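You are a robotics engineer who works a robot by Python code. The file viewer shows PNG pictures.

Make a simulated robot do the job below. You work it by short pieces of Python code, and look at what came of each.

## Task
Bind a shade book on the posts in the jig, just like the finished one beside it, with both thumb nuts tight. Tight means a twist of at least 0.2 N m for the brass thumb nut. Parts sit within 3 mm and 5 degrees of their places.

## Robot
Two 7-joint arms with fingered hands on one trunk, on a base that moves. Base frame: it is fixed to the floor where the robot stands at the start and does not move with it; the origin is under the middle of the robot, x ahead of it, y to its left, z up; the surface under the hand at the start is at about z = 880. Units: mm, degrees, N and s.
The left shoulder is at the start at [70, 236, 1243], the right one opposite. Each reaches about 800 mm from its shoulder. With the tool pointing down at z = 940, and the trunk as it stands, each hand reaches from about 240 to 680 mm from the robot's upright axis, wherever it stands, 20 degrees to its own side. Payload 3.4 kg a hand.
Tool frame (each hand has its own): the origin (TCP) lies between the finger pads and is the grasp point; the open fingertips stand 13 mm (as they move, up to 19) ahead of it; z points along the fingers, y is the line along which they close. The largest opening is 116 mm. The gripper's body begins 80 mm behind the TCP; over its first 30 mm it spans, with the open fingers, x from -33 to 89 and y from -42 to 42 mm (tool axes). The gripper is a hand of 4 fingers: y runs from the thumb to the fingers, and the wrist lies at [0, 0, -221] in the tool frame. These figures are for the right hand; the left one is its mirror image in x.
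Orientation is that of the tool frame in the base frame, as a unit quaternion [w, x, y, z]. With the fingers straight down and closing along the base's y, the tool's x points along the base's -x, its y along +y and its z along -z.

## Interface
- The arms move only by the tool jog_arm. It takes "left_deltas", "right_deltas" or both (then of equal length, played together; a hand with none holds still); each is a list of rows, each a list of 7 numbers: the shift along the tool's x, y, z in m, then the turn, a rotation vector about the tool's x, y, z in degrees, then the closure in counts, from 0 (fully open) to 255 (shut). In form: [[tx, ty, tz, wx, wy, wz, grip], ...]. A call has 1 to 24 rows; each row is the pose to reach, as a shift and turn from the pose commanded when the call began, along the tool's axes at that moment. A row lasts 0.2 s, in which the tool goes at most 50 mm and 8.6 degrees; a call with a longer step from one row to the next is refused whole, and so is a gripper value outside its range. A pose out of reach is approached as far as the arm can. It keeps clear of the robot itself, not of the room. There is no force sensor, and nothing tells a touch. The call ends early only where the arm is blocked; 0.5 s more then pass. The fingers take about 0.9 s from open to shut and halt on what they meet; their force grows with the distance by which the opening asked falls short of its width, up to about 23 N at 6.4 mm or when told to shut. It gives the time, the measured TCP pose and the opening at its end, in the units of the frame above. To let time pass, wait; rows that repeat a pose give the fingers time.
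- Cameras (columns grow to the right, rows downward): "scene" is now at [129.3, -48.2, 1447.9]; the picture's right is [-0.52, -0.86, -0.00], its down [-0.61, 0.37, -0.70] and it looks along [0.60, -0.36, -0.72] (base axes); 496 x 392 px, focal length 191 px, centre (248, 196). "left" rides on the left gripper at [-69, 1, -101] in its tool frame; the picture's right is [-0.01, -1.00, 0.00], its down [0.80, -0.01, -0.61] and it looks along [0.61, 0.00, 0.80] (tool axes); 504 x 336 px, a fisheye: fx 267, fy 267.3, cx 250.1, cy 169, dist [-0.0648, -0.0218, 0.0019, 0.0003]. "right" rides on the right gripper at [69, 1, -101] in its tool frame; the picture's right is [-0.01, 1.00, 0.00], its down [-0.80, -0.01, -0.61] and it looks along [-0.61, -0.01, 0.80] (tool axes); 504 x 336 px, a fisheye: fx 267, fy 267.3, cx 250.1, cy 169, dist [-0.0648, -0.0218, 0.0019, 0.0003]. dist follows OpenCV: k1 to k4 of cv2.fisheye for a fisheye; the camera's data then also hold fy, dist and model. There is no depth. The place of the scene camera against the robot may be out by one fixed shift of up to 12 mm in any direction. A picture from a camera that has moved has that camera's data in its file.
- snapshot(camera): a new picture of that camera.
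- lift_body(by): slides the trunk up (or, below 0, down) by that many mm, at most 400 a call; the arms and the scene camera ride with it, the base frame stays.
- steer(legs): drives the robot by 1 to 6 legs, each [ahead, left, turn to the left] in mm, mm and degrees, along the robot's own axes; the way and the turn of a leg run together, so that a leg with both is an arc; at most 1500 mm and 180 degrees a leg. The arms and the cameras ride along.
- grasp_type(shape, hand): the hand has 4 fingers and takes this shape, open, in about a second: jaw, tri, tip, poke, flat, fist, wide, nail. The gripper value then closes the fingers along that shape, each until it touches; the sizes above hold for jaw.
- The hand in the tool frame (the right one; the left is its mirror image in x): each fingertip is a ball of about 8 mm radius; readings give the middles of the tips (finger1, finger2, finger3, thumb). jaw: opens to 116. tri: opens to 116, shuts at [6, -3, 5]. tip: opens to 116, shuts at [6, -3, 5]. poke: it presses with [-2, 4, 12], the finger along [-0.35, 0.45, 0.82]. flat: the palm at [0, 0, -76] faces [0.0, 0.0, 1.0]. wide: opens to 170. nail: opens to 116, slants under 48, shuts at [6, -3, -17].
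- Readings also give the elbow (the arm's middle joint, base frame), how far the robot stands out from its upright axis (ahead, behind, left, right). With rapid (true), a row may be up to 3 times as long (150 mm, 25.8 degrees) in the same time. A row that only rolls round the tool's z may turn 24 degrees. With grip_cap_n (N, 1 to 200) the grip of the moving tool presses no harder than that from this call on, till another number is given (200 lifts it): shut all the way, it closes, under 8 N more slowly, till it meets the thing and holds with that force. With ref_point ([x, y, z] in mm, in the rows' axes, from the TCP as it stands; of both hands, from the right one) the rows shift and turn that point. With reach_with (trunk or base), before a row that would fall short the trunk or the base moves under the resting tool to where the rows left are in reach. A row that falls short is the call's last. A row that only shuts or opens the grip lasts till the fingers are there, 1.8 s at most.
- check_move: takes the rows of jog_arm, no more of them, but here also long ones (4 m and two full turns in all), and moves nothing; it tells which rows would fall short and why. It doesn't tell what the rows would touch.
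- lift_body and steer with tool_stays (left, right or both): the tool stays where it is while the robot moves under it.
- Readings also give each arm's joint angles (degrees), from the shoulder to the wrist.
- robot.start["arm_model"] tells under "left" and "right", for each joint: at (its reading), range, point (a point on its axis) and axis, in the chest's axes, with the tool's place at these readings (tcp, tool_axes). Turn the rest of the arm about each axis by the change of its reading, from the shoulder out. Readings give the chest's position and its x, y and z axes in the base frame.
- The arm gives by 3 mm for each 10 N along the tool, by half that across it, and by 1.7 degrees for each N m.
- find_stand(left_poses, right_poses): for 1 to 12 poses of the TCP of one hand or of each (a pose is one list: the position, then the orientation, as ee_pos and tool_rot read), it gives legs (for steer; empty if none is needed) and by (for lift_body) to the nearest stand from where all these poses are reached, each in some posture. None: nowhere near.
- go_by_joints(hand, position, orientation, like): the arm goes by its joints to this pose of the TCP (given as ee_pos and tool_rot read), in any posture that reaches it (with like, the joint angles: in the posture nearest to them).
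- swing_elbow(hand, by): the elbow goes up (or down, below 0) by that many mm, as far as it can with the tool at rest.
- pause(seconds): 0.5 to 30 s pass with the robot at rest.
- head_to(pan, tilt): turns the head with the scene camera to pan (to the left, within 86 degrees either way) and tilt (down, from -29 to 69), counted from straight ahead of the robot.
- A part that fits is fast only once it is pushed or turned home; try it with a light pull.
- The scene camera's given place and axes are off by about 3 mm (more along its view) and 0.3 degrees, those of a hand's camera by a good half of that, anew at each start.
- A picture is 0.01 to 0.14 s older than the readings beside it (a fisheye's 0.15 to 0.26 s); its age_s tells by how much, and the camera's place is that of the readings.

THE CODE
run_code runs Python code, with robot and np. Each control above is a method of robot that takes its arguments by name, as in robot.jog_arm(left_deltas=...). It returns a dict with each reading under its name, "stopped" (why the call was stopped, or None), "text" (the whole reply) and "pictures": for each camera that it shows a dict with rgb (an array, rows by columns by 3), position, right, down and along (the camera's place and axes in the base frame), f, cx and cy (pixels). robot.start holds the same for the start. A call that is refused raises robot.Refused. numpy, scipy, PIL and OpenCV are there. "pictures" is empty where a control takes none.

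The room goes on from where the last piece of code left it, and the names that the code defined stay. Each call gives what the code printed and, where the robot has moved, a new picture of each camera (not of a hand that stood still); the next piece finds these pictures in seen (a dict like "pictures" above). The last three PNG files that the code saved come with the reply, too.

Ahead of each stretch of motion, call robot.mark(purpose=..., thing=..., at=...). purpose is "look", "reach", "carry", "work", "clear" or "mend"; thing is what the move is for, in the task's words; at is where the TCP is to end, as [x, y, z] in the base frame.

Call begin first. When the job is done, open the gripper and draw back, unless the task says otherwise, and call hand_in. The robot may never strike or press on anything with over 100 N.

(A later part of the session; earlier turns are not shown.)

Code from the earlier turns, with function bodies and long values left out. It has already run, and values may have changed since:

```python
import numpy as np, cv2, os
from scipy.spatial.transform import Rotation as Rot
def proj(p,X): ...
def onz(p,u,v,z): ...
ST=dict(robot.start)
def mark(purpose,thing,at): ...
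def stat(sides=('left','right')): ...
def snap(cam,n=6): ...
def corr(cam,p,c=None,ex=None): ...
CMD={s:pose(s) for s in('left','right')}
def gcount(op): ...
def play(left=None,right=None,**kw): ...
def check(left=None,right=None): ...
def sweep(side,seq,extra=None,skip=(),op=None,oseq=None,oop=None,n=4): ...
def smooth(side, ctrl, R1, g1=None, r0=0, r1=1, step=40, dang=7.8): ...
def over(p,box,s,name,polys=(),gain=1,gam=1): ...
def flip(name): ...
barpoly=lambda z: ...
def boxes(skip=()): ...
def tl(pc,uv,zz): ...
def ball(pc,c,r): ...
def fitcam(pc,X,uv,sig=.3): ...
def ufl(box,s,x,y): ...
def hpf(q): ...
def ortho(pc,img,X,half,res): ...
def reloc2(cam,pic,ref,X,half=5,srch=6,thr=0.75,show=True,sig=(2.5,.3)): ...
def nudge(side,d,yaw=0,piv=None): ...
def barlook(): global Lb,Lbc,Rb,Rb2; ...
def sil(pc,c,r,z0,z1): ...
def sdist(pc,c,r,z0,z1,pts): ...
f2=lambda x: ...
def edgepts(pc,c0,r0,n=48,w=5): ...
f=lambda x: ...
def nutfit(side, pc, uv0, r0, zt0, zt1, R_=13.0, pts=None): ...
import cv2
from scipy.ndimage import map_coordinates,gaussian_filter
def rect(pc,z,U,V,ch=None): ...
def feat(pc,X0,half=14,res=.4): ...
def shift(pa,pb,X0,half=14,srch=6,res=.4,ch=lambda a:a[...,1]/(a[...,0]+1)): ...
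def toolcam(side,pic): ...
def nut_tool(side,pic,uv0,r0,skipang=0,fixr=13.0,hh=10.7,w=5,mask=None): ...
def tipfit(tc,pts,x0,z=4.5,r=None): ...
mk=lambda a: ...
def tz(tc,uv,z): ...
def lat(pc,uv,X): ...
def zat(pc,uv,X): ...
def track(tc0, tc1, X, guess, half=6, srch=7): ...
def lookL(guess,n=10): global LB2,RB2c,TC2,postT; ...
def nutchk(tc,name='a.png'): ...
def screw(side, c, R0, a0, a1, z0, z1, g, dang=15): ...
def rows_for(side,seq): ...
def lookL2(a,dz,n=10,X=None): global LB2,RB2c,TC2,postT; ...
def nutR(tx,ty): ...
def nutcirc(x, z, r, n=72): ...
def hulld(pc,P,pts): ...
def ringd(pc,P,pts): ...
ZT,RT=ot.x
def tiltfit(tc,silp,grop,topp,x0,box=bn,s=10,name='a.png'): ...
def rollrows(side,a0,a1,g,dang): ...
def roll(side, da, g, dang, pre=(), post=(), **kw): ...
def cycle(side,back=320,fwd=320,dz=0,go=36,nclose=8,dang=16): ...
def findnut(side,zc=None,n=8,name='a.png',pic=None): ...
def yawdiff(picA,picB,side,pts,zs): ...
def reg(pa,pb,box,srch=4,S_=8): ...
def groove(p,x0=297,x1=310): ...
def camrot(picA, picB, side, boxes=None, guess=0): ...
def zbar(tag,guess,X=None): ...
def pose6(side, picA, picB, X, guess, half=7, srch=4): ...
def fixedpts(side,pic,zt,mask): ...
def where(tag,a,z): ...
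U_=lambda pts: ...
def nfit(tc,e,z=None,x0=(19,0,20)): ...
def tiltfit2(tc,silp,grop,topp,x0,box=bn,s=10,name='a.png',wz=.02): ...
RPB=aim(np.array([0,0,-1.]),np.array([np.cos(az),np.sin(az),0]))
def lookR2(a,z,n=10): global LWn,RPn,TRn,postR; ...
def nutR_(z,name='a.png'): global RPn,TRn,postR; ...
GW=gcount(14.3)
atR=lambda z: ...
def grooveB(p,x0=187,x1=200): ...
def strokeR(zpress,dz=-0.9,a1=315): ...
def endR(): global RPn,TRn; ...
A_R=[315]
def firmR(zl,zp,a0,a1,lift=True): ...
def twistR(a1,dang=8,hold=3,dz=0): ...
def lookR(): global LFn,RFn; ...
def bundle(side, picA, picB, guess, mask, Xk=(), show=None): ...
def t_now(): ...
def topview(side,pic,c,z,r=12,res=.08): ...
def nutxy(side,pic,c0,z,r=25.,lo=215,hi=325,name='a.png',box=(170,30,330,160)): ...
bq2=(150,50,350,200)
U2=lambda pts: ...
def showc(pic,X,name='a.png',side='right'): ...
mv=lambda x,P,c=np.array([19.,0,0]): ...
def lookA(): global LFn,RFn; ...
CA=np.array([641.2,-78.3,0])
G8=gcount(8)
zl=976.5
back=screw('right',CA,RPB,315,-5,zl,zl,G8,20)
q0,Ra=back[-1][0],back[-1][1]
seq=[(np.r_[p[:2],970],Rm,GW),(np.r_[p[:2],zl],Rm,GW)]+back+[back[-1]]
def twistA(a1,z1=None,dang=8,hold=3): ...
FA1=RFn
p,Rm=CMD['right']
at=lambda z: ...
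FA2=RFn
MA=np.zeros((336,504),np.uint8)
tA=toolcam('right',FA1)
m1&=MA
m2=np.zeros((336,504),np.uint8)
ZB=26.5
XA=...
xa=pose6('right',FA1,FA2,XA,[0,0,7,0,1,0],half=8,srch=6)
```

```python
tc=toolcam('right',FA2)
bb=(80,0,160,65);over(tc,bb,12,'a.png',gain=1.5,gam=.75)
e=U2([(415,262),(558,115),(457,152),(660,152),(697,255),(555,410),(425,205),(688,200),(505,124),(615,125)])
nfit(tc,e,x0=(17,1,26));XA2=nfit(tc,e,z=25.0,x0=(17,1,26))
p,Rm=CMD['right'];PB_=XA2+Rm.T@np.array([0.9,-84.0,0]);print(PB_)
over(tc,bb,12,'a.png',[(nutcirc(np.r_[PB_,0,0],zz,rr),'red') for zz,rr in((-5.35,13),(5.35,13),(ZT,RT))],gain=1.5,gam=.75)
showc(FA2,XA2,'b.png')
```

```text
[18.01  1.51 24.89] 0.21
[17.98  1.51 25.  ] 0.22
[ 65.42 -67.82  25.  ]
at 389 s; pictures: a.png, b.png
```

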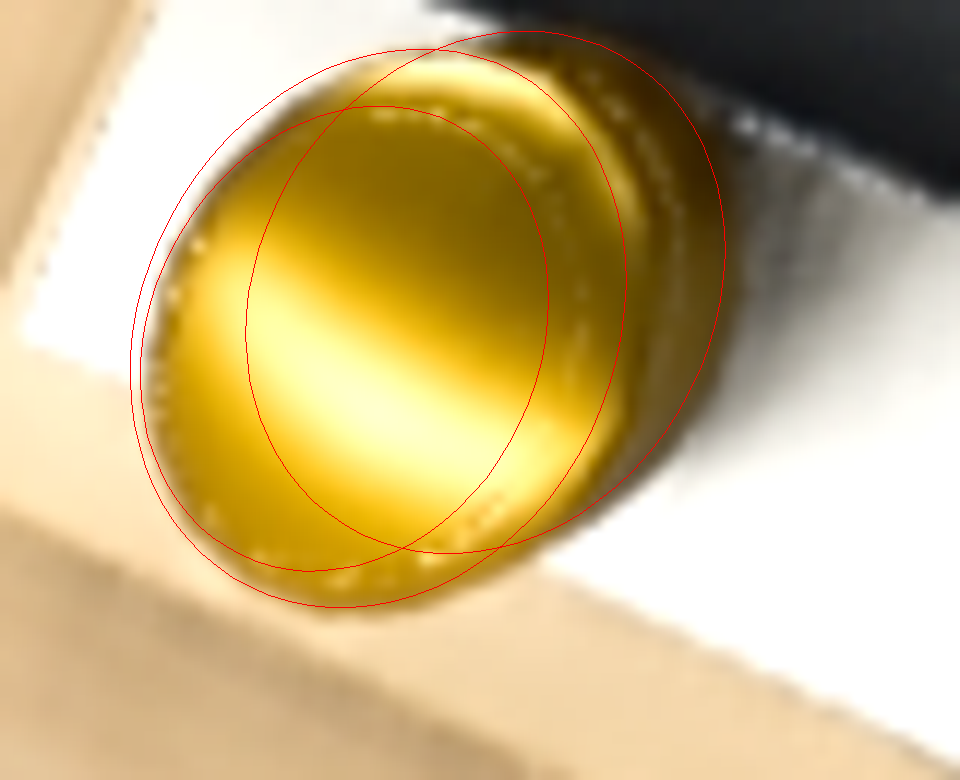

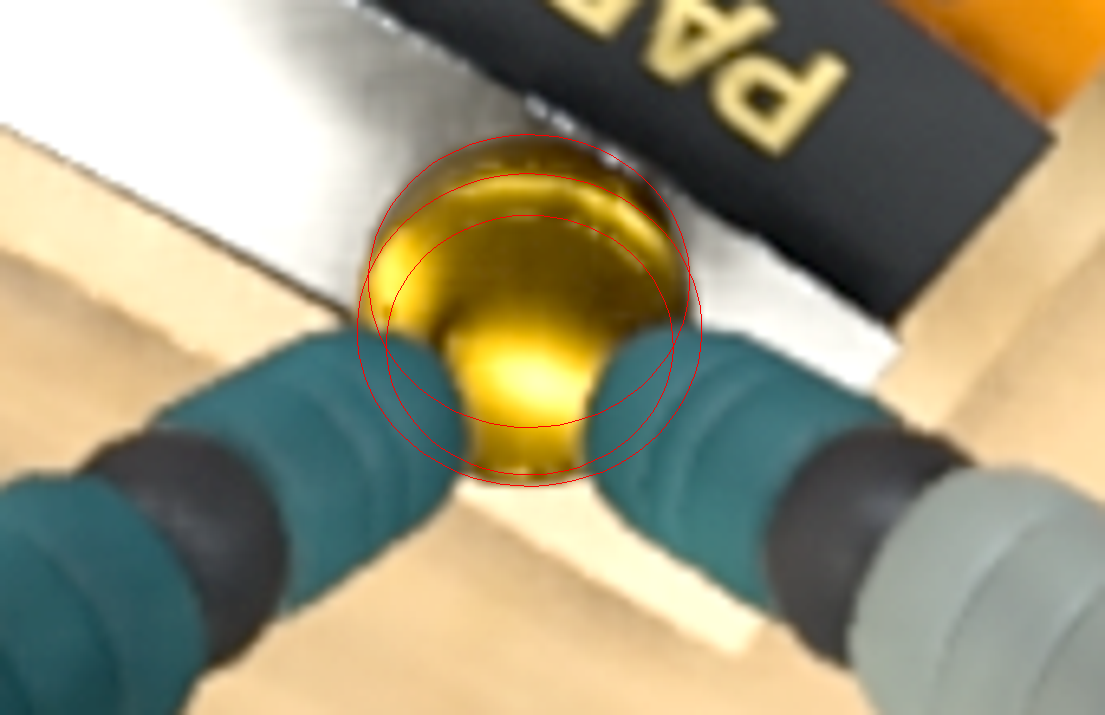

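```python
CA_=CA.copy();CA=np.array([641.3,-161.9,0])
p,Rm=CMD['right'];q=screw('right',CA,RPB,94,95,975,975,G8,8)[-1][0]
mark('reach','brass thumb nut on the right post',q)
seq=smooth('right',[p+[0,-8,12],q+[0,8,12],q],Rm,G8,step=22);print(len(seq),[s[0].round(0) for s in seq])
play(right=seq+[seq[-1]]*2);stat(['right'])
lookR();HB2=RFn
over(toolcam('right',HB2),bq2,5.5,'a.png',[(nutcirc(np.r_[17.3,1.4,25,0,0],zz,rr),'red') for zz,rr in((-5.35,13),(5.35,13),(ZT,RT))],gain=1.7,gam=.7)
```

```text
4 [array([657., -87., 983.]), array([ 657., -109.,  984.]), array([ 657., -131.,  983.]), array([ 657., -151.,  975.])]
right err [-1.6  0.7  1.4] [0.   0.   0.18] open 8.2
t 390.6 stand [ 190.  -100.7   -9.8 1246.6]
right [ 655.3 -150.3  976.4] x [-0.82 -0.58  0.  ] z [ 0.  0. -1.] open 8.2 q [82.0, 9.2, -88.7, 81.1, 82.2, -88.6, -63.0] elbow [ 485. -406. 1210.]
[ 82  98 105  86  83  98 107  86  51  33  27  36  30  24  24  25  25  26  24  14  15  29  44  53  59  68] (np.float64(0.375), np.float64(-2.5), 0.64)
t 390.6 stand [ 190.  -100.7   -9.8 1246.6]
right [ 655.3 -150.3  976.4] x [-0.82 -0.58  0.  ] z [ 0.  0. -1.] open 8.2 q [82.0, 9.2, -88.7, 81.1, 82.2, -88.6, -63.0] elbow [ 485. -406. 1210.]
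at 391 s; pictures: scene, right, b.png, a.png
```

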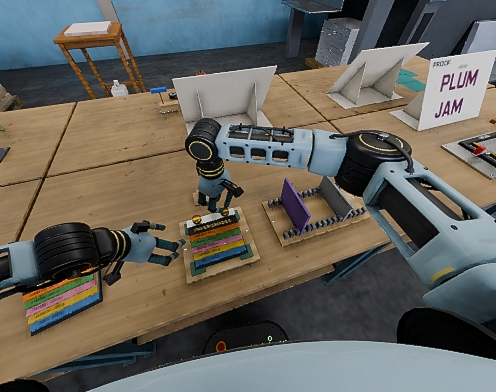

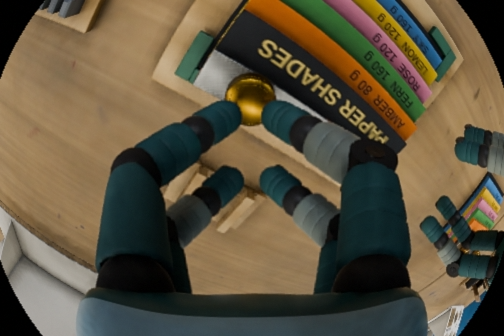

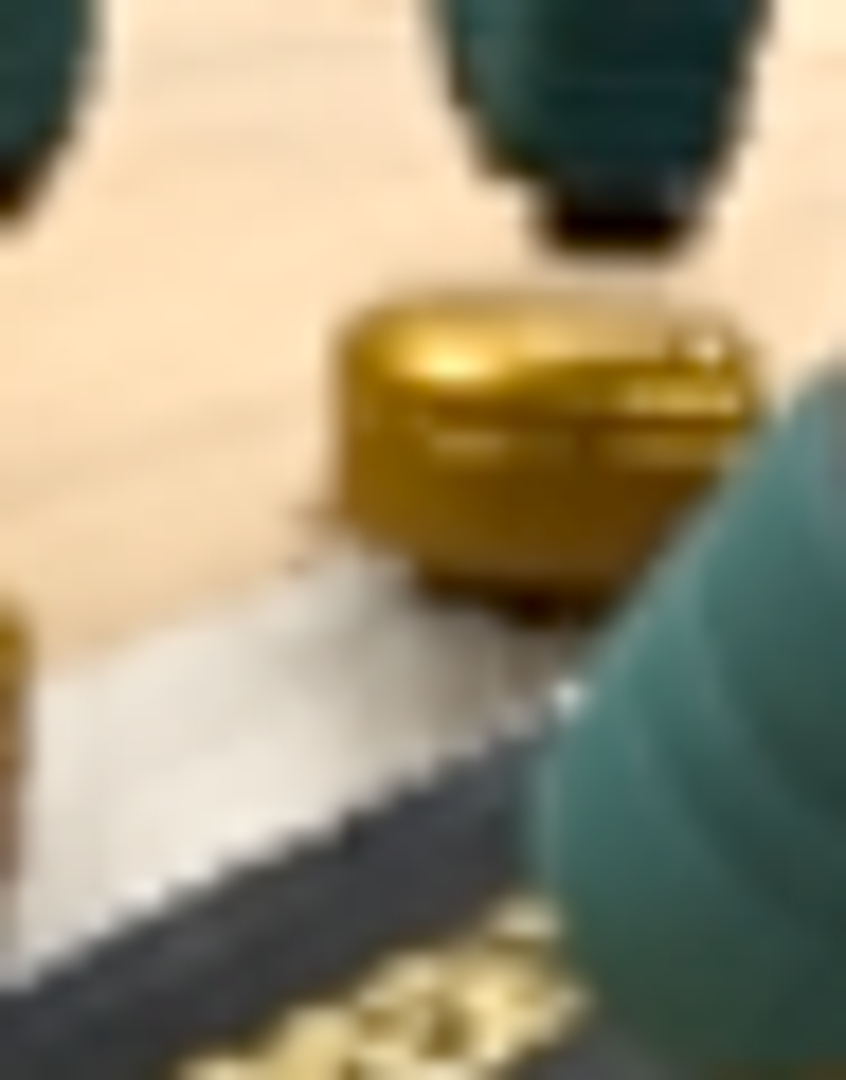

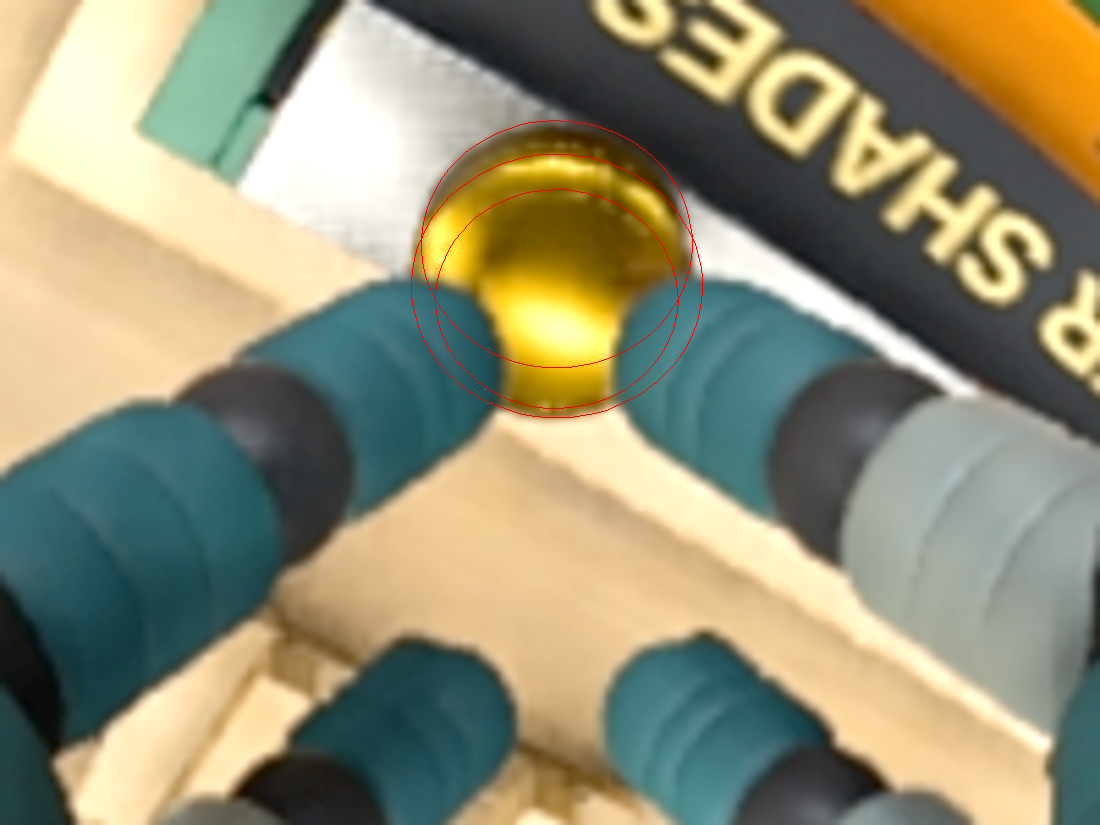

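```python
p,Rm=CMD['right'];mark('work','brass thumb nut on the right post',screw('right',CA,RPB,129,130,950.5,950.5,G8,8)[-1][0])
dn=[(np.r_[p[:2],z],Rm,G8) for z in(972,968,963.5,959,955,951.5,950.5)]
tw=screw('right',CA,RPB,95,130,950.5,950.5,G8,7)
play(right=dn+tw+[tw[-1]]*3);A_R[0]=130;print(ST['right_fingertips'])
lookR();FB1=RFn
```

```text
right err [-1.1  0.1 14.7] [-0.11  0.56  0.67] open 12.5
[[18.7, 12.2, 3.2], [-19.5, 4.3, 2.2], [-19.1, -6.7, 2.0], [16.4, -11.8, 3.0]]
[22 22 19 16 18 23 30 33 20 17 28 26 29 31 21 22 23 24 24 17 12 14 33 42 49 63] (np.float64(-1.375), np.float64(-2.125), 0.62)
t 394.2 stand [ 190.  -100.7   -9.8 1244.8]
right [ 659.2 -161.8  965.2] x [-1.   -0.01  0.01] z [-0.01 -0.   -1.  ] open 12.5 q [80.0, 9.6, -88.0, 78.7, 80.8, -88.8, -31.4] elbow [ 482. -407. 1198.]
at 394 s; pictures: scene, right, a.png, b.png
```

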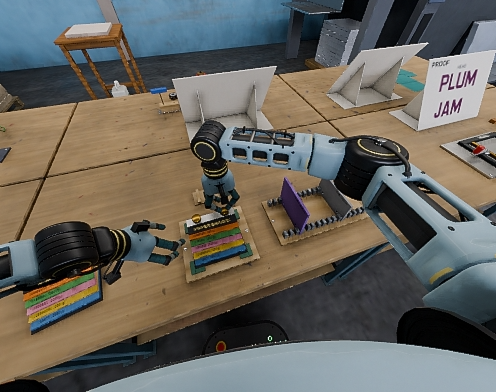

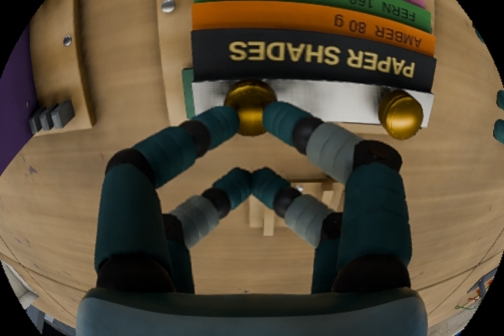

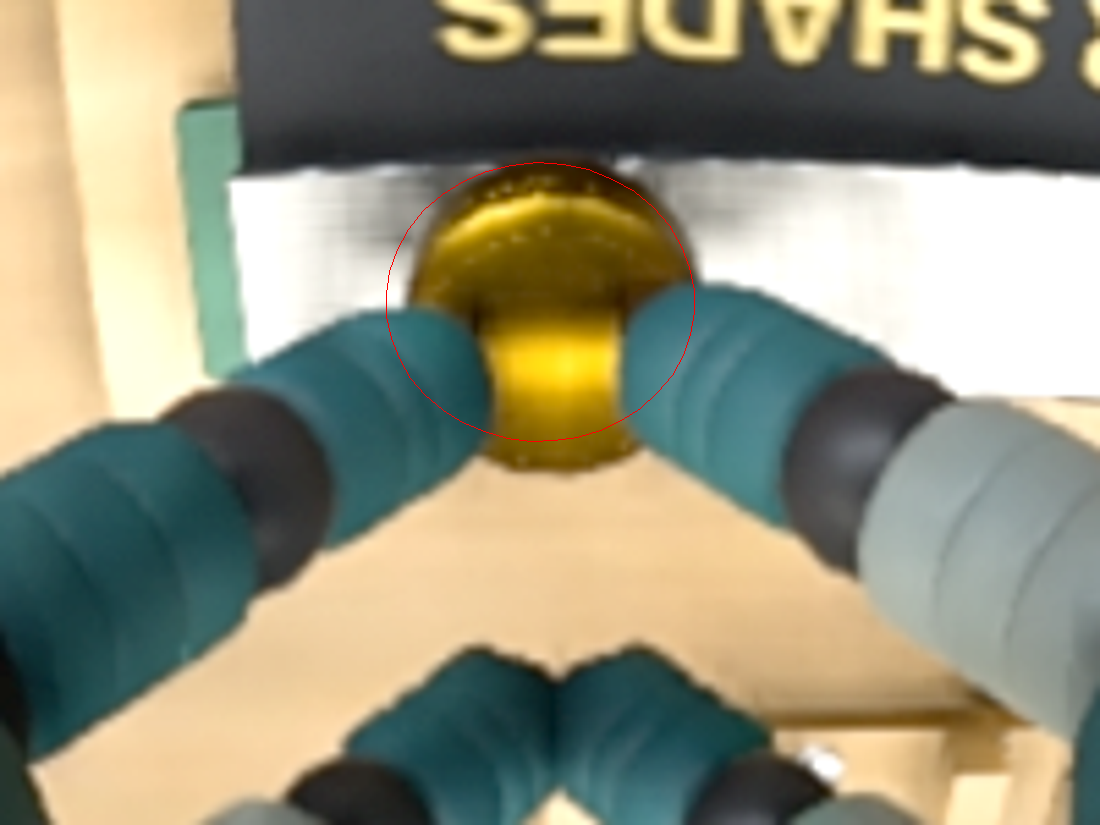

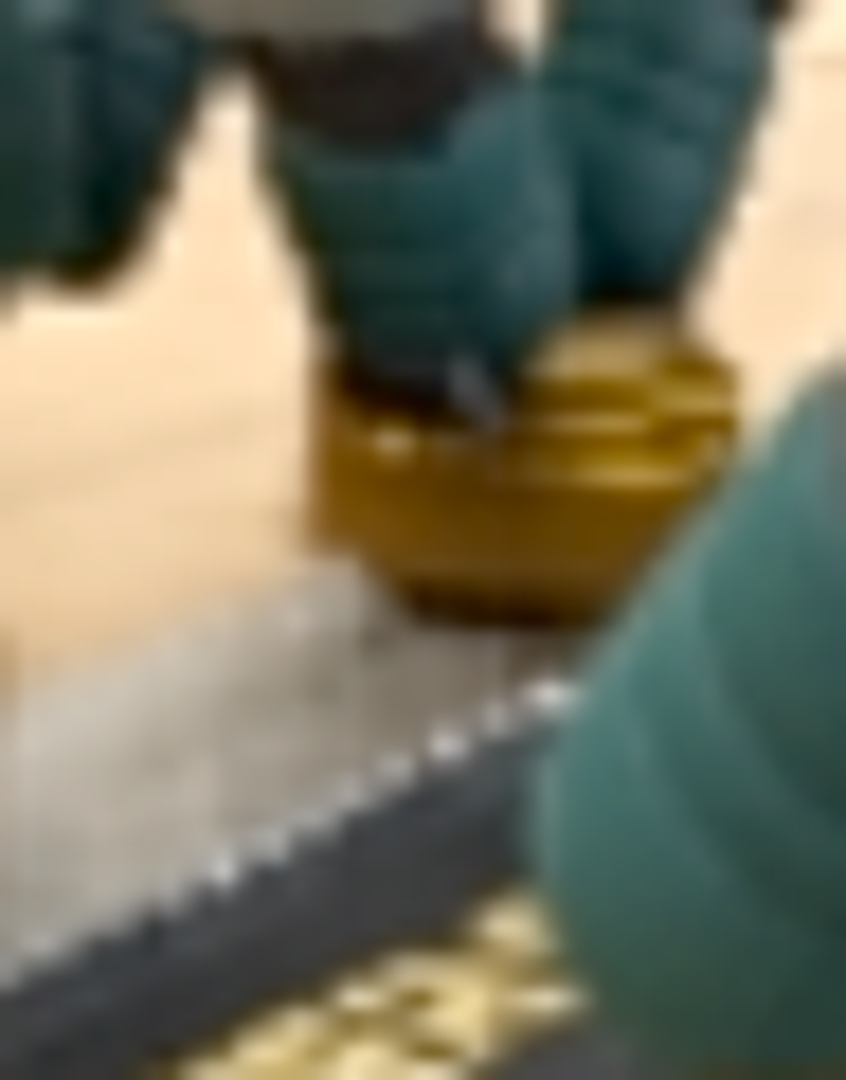

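```python
p,Rm=CMD['right'];at=lambda z:np.r_[p[:2],z];mark('clear','brass thumb nut on the right post',at(976))
play(right=[(at(z),Rm,G8) for z in(956,962,968,973,976,976,976,976)]);print(ST['right_fingertips'])
lookR();FB2=RFn
tB=toolcam('right',FB1);m1=np.zeros((336,504),np.uint8);m1[8:72,200:425]=255
MB=np.zeros((336,504),np.uint8);cv2.circle(MB,(250,169),245,255,-1);MB[:8]=0;MB[-8:]=0
cv2.fillPoly(MB,[np.array([(60,336),(80,280),(92,160),(125,130),(205,92),(220,68),(290,68),(305,92),(375,130),(408,150),(420,275),(445,336)])],0);MB[80:150,485:]=0;cv2.circle(MB,(400,113),32,0,-1)
ZB=26.5
XBb=np.array(fixedpts('right',FB1,ZB+4,m1)[:25]+[tz(tB,q,z) for q,z in [((168,7),ZB+50),((183,69),ZB+43),((68,41),ZB+48),((92,125),ZB+50),((60,110),ZB+35),((40,120),ZB+35),((192,82),ZB),((433,95),ZB),((430,126),ZB),((268,232),ZB+50)]])
xb=pose6('right',FB1,FB2,XBb,[0,0,9,0,.5,0],half=8,srch=6)
bundle('right',FB1,FB2,[*xb[:5],0],MB)
```

```text
right err [ 0.7 -0.9  0.4] [-0.02  0.11 -0.16] open 8.8
[[18.3, 12.1, 3.4], [-19.0, 11.3, 3.6], [-19.2, -11.9, 4.1], [17.8, -11.5, 4.9]]
[ 67  87  95  84  71  92 112  77  48  33  26  37  30  24  23  24  24  25  25  17  16  25  41  51  57  64] (np.float64(0.5), np.float64(-2.125), 0.64)
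t 395.9 stand [ 190.  -100.7   -9.8 1245.1]
right [ 661.  -162.8  976.4] x [-1.  0.  0.] z [-0. -0. -1.] open 8.8 q [80.8, 10.6, -87.0, 80.9, 80.9, -89.8, -29.7] elbow [ 481. -413. 1201.]
  n 34 of 35 scene move [ 1.48  1.26 10.22 -0.01  0.48 -0.62] mad 0.04
  n 117 move [ 1.5   1.3  10.35  0.05  0.44 -0.64] sd [0.07 0.05 0.21 0.07 0.08 0.01] mad 0.04
at 396 s; pictures: scene, right, a.png, b.png
```

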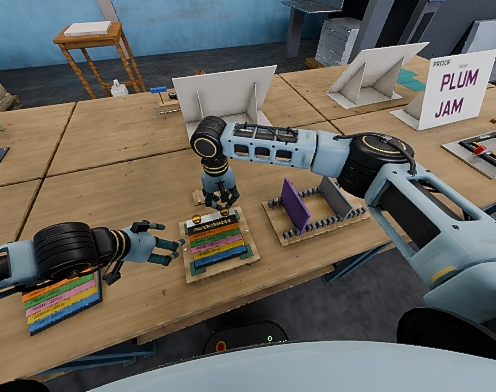

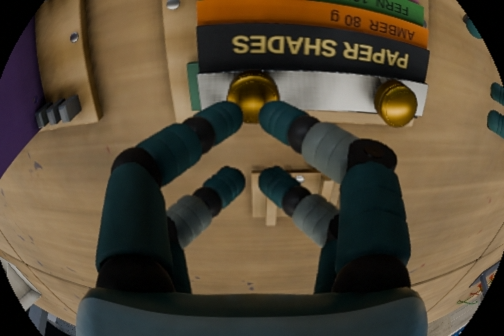

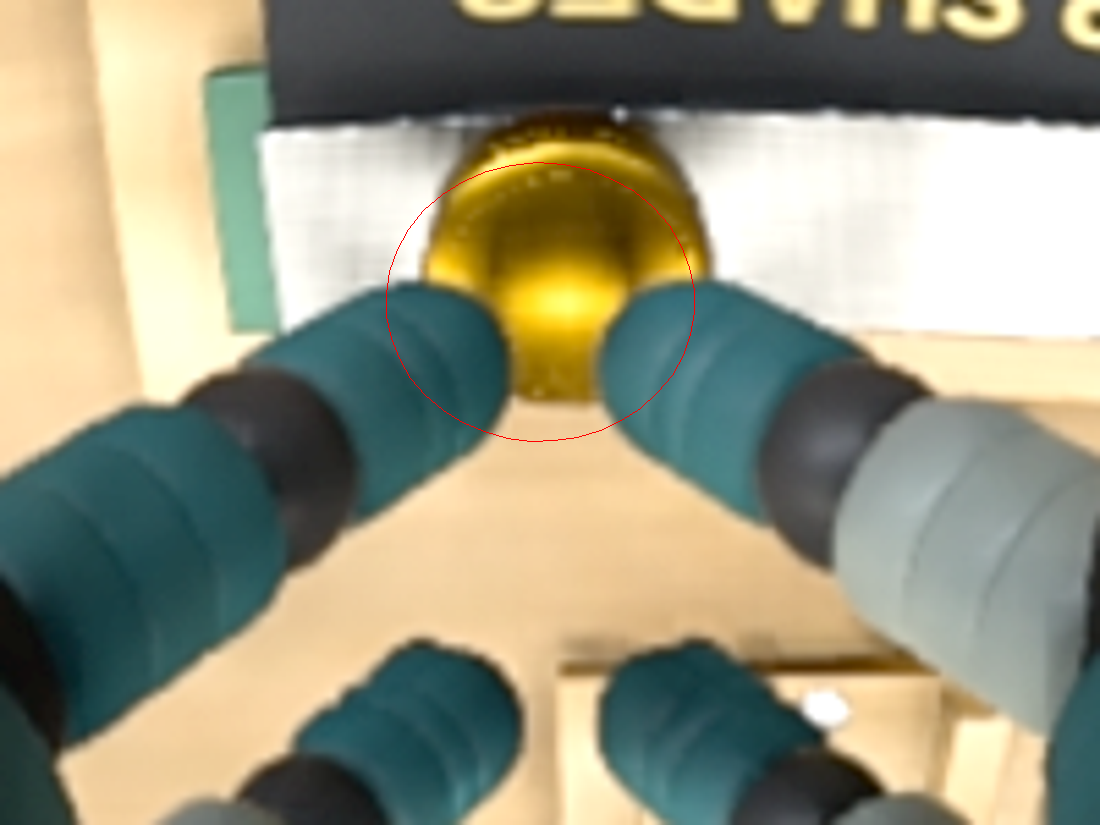

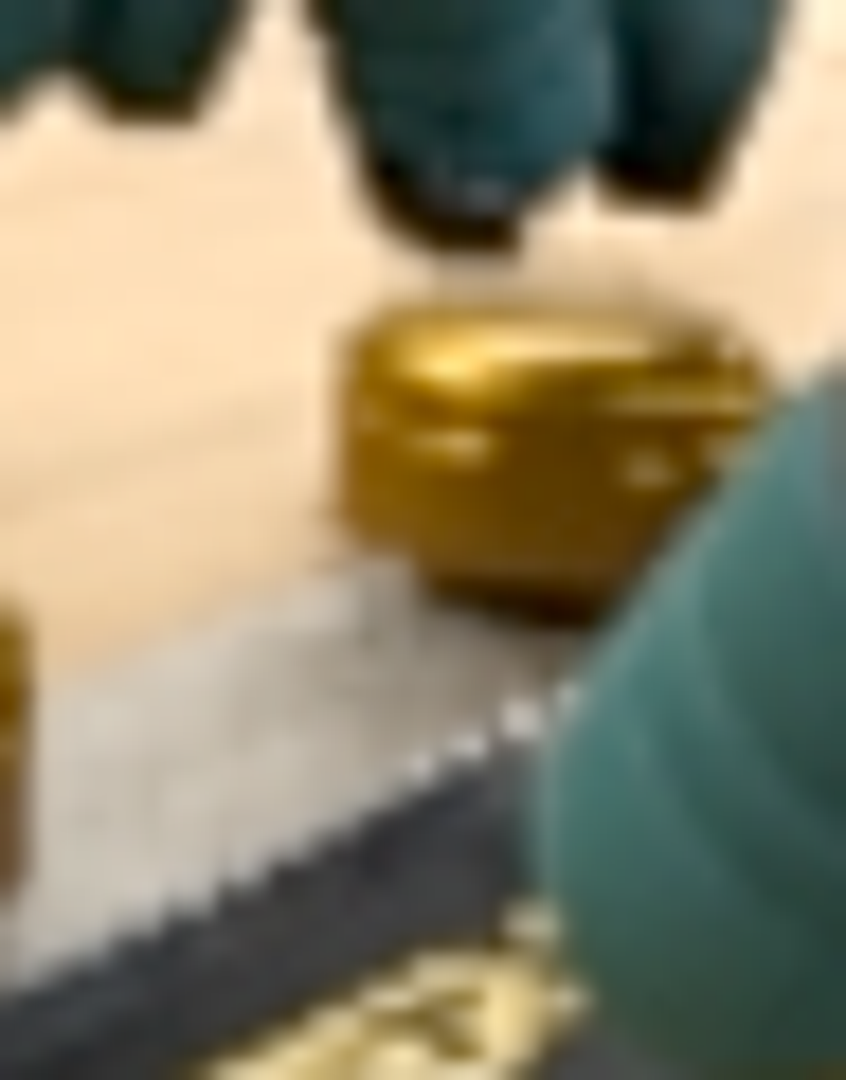

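```python
p,Rm=CMD['right'];tR=np.array([600.,-215,1075]);seqR=smooth('right',[p+[0,0,45],p+[-20,-20,90],tR],Rm,0,step=25)
pl,Rl=CMD['left'];tL=pl+[10,70,85];seqL=smooth('left',[pl+[0,15,35],tL],Rl,0,step=22)
print(len(seqR),len(seqL));sweep('right',seqR,oseq=seqL,n=4);sweep('left',seqL,oseq=seqR,n=4)
r=check(right=seqR);r=check(left=seqL)
```

```text
6 6
clear: [('pR', (25.1, 0)), ('st5', (37.7, 0)), ('st4', (42.8, 0)), ('nutA', (46.7, 0))]
clear: [('st4', (44.5, 0)), ('st2', (46.1, 0)), ('st3', (46.5, 0)), ('st1', (49.6, 0))]
every row is in reach
right fingertips at the last pose, as now bent (base frame): [[466.0, -401.0, 1070.0], [501.0, -415.0, 1070.0], [492.0, -437.0, 1070.0], [458.0, -424.0, 1070.0]]
left hand would fall short: row 1, 2, 3, 4, 5, 6 (row 1: joint 4 at its end (1 is at the shoulder); short by 11.0 mm and 0.0 degrees; the last pose is in reach with the trunk moved by 50.0 mm; with reach_with the robot looks for a place from which the rows are in reach)
left fingertips at the last pose, as now bent (base frame): [[544.0, -149.0, 1034.0], [553.0, -180.0, 1055.0], [626.0, -158.0, 1055.0], [617.0, -127.0, 1034.0]]
at 396 s; pictures: scene
```

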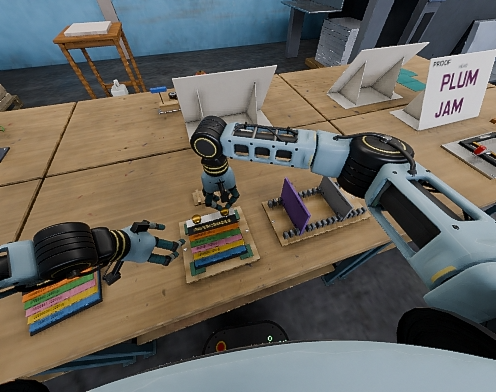

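```python
zt=np.array([0,0,-1.]);ax=np.cross(Rl[:,2],zt);ang=np.arcsin(np.linalg.norm(ax));ax/=np.linalg.norm(ax)
opts=[]
for f,d in ((.8,[10,70,75]),(.8,[25,70,75]),(1,[10,70,80]),(.6,[35,60,70])):
    R1_=Rot.from_rotvec(ax*ang*f).as_matrix()@Rl;sq=smooth('left',[pl+np.array(d)*[.7,.35,.5],pl+d],R1_,0,step=20)
    print(f,d,len(sq));sweep('left',sq,oseq=seqR,n=3);r=robot.check_move(left_deltas=rows_for('left',sq));print(r['text'][:160]);opts.append(sq)
```

```text
0.8 [10, 70, 75] 6
clear: [('st4', (43.1, 0)), ('st3', (45.2, 0)), ('st2', (46.1, 0))]
every row is in reach
left fingertips at the last pose, as now bent (base frame): [[543.0, -144.0, 1031.0], [553.0, -180.0, 1036.0], [626.0, -159.0, 1036.0], [6
0.8 [25, 70, 75] 6
clear: [('st4', (42.5, 0)), ('st3', (44.9, 0)), ('st2', (45.7, 0))]
every row is in reach
left fingertips at the last pose, as now bent (base frame): [[557.0, -150.0, 1031.0], [568.0, -186.0, 1036.0], [640.0, -164.0, 1036.0], [6
1 [10, 70, 80] 6
clear: [('st4', (43.2, 0)), ('st3', (45.3, 0)), ('st2', (46.4, 0))]
every row is in reach
left fingertips at the last pose, as now bent (base frame): [[542.0, -144.0, 1038.0], [553.0, -180.0, 1038.0], [626.0, -158.0, 1038.0], [6
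0.6 [35, 60, 70] 5
clear: [('st4', (42.6, 0)), ('st3', (45.1, 0)), ('st2', (45.5, 0))]
every row is in reach
left fingertips at the last pose, as now bent (base frame): [[563.0, -164.0, 1024.0], [573.0, -199.0, 1033.0], [646.0, -177.0, 1033.0], [6
at 396 s; pictures: scene
```

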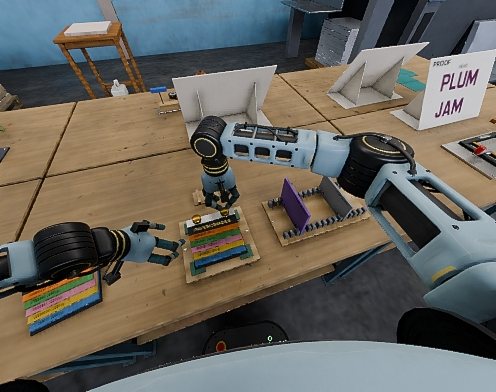

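```python
mark('clear','shade book',tR)
r=play(left=opts[0],right=seqR+[seqR[-1]]*2);print(r['text'][:120]);stat()
RZ=snap('right',12);LZ=snap('left',12);SZ=snap('scene',16)
over(RZ,(0,0,504,336),2.6,'a.png',gain=1.3,gam=.8)
over(LZ,(0,0,504,336),2.6,'b.png',gain=1.3,gam=.8)
over(SZ,(10,160,380,345),4.5,'c.png',gain=1.2,gam=.85)
```

```text
left err [2.1 0.5 0.3] [-0.04  0.01  0.08] open 116.2
right err [0.7 1.7 0.5] [ 0.    0.   -0.16] open 114.7
t: 397.8
left_ee_pos: [586.1, -150.7, 1037.9]
left_tool_rot: [0.035, 0.801, -0.596, 0.046]
left_opening: 116.2
left_shap
t 397.8 stand [ 190.  -100.7   -9.8 1242.7]
left [ 600.7   73.5 1037.9] x [ 0.61 -0.78  0.12] z [ 0.07 -0.09 -0.99] open 116.2 q [91.3, 76.6, -88.0, 133.4, -89.2, 85.7, 104.8] elbow [ 436.  357. 1247.]
right [ 600.7 -213.3 1075.5] x [-1.  0.  0.] z [ 0.  0. -1.] open 114.7 q [88.6, 25.5, -79.0, 103.3, 91.1, -100.4, -22.0] elbow [ 461. -481. 1243.]
at 398 s; pictures: scene, right, left, a.png, b.png, c.png
```

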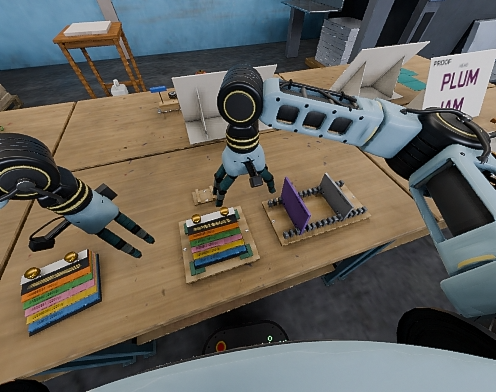

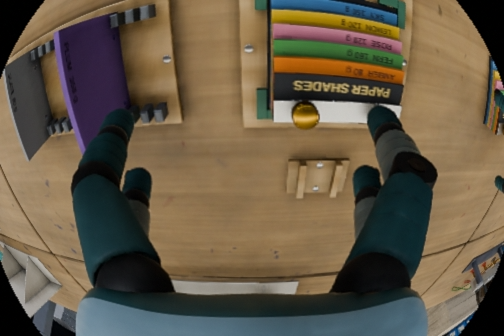

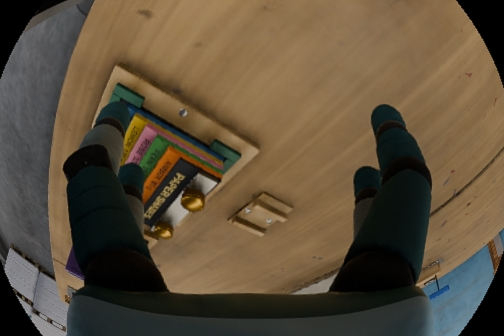

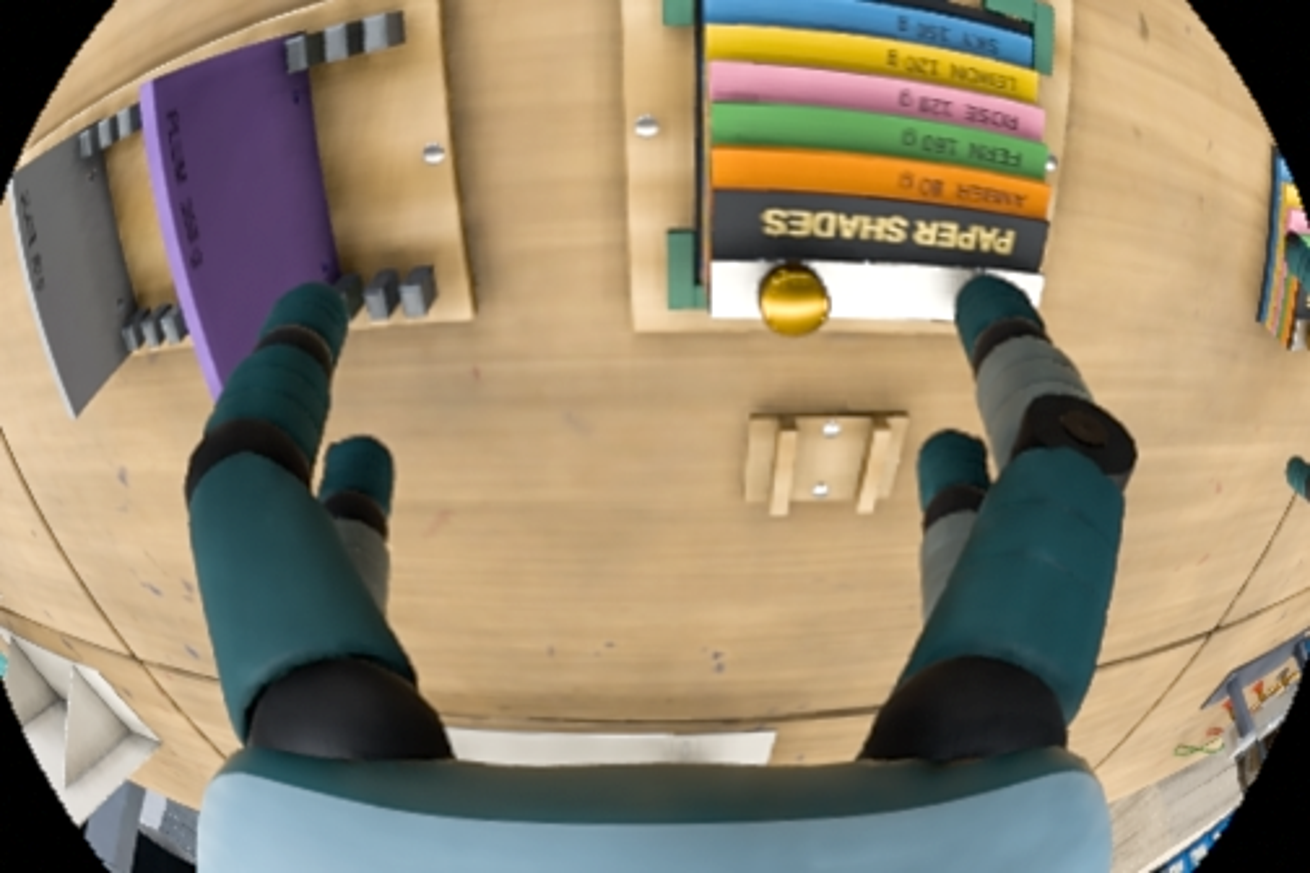

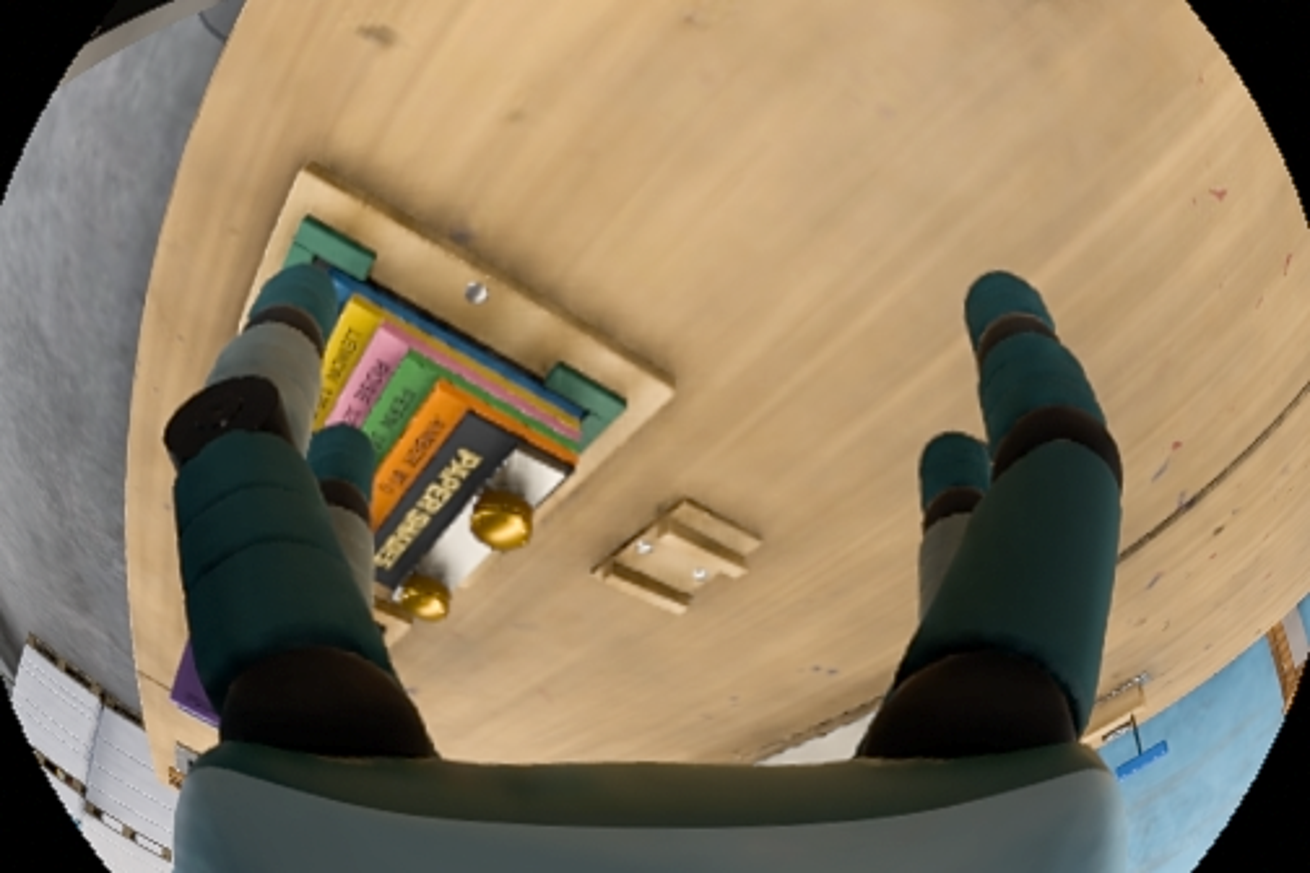

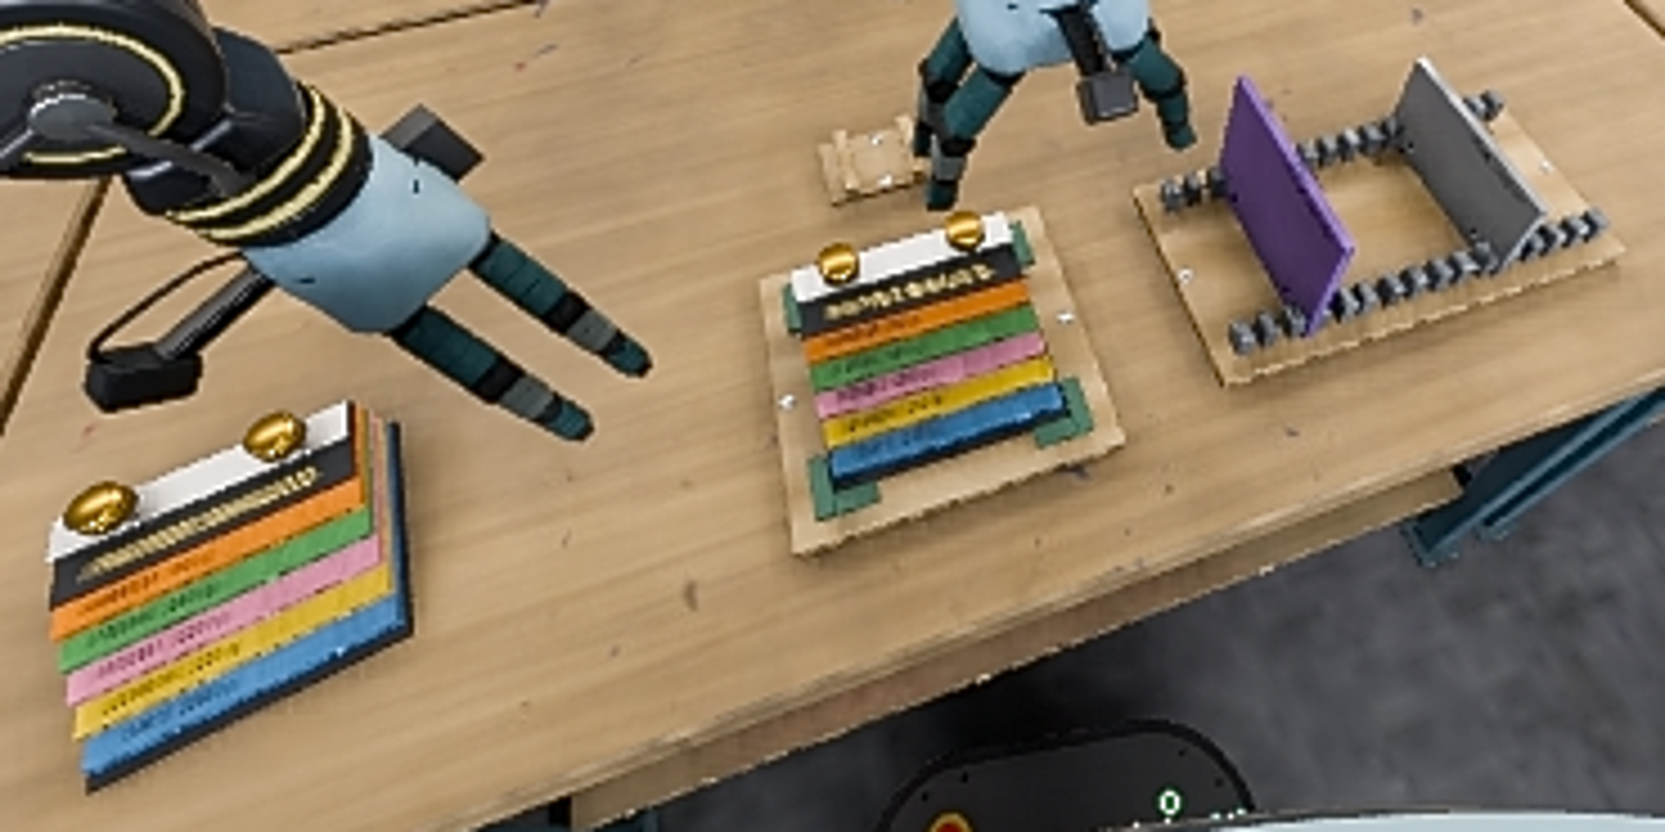

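```python
RZc=corr('right',RZ)
over(RZc,(255,0,420,135),8,'a.png',gain=1.3,gam=.8)
def rect(pic,z,U0,U1,V0,V1,res=.15):
    u=np.arange(U1,U0,-res);v=np.arange(V1,V0,-res);UU,VV=np.meshgrid(u,v,indexing='ij');uv=proj(pic,np.c_[UU.ravel(),VV.ravel(),np.full(UU.size,z)])
    return np.stack([map_coordinates(pic['rgb'][...,k].astype(float),[uv[:,1],uv[:,0]],order=1).reshape(UU.shape) for k in range(3)],-1)
# right-hand edges of the parts, at their own heights
for nm,z,uv in (('bar',938,[(710,265),(712,316)]),('cover',934,[(714,192),(713,255)]),('amber',930,[(713,150),(713,186)]),('fern',924,[(712,104),(712,142)]),('rose',917,[(709,62),(710,99)]),('lemon',911,[(706,27),(707,58)]),('sky',904,[(703,2),(704,23)])):
    print(nm,[onz(RZc,(x+.5)/2.6-.5,(y+.5)/2.6-.5,z)[:2].round(1).tolist() for x,y in uv])
```

```text
bar [[635.3, -191.7], [657.0, -190.3]]
cover [[607.3, -190.5], [632.8, -190.3]]
amber [[591.9, -190.8], [606.1, -190.6]]
fern [[574.9, -190.9], [590.1, -190.7]]
rose [[558.9, -191.5], [574.0, -191.0]]
lemon [[544.7, -192.1], [557.8, -191.8]]
sky [[534.1, -192.7], [543.3, -192.4]]
at 398 s; pictures: a.png
```

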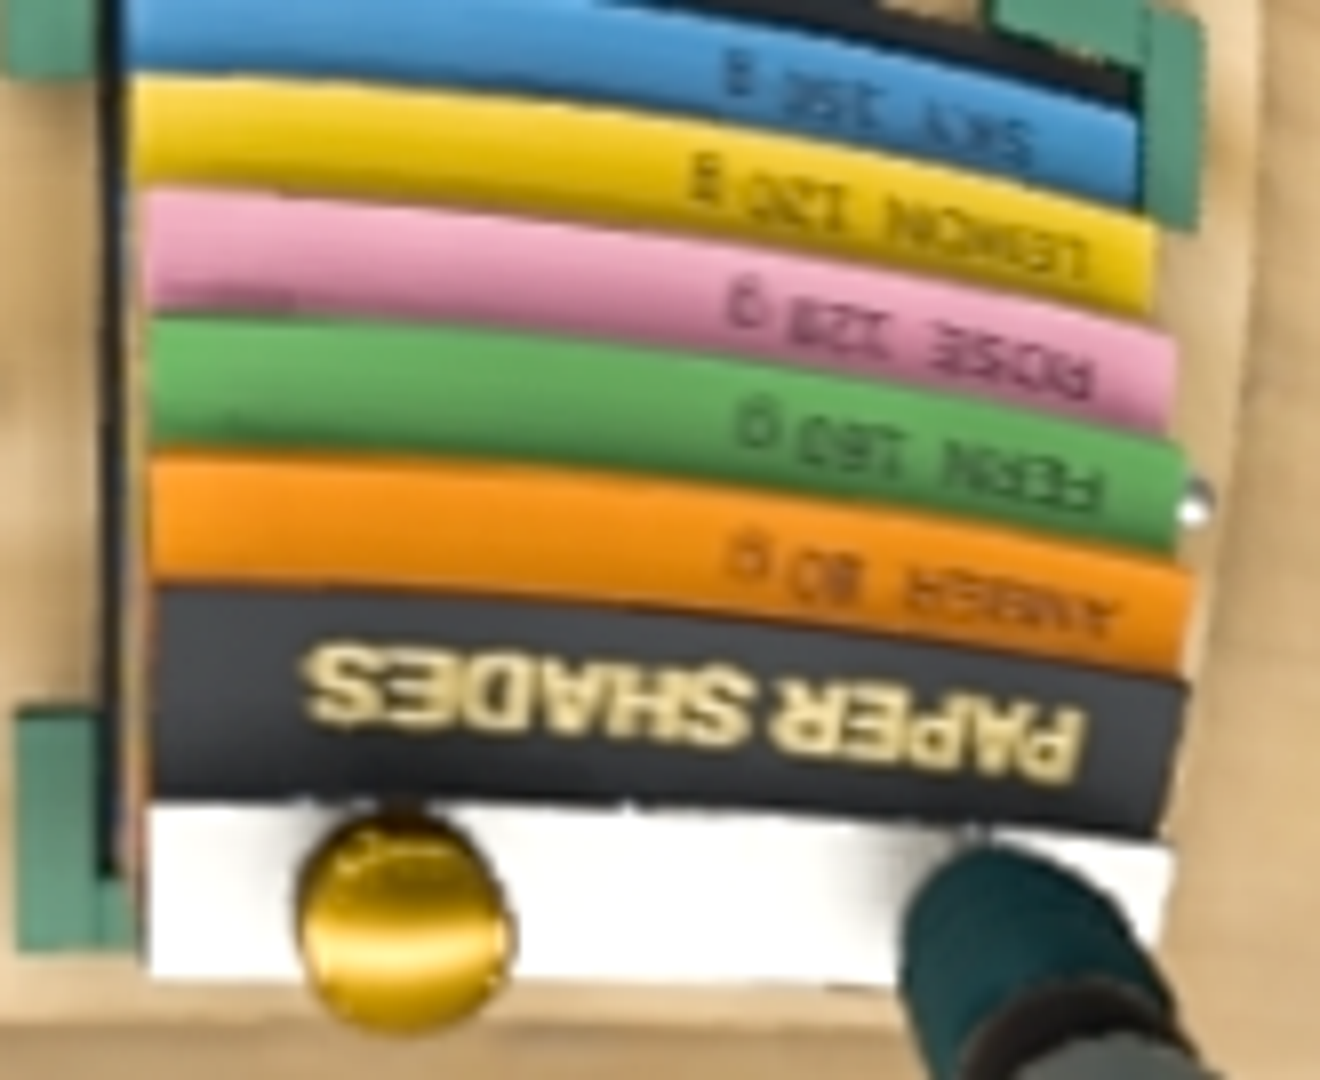

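Request:
hand_in()

```text
Handed in.
```

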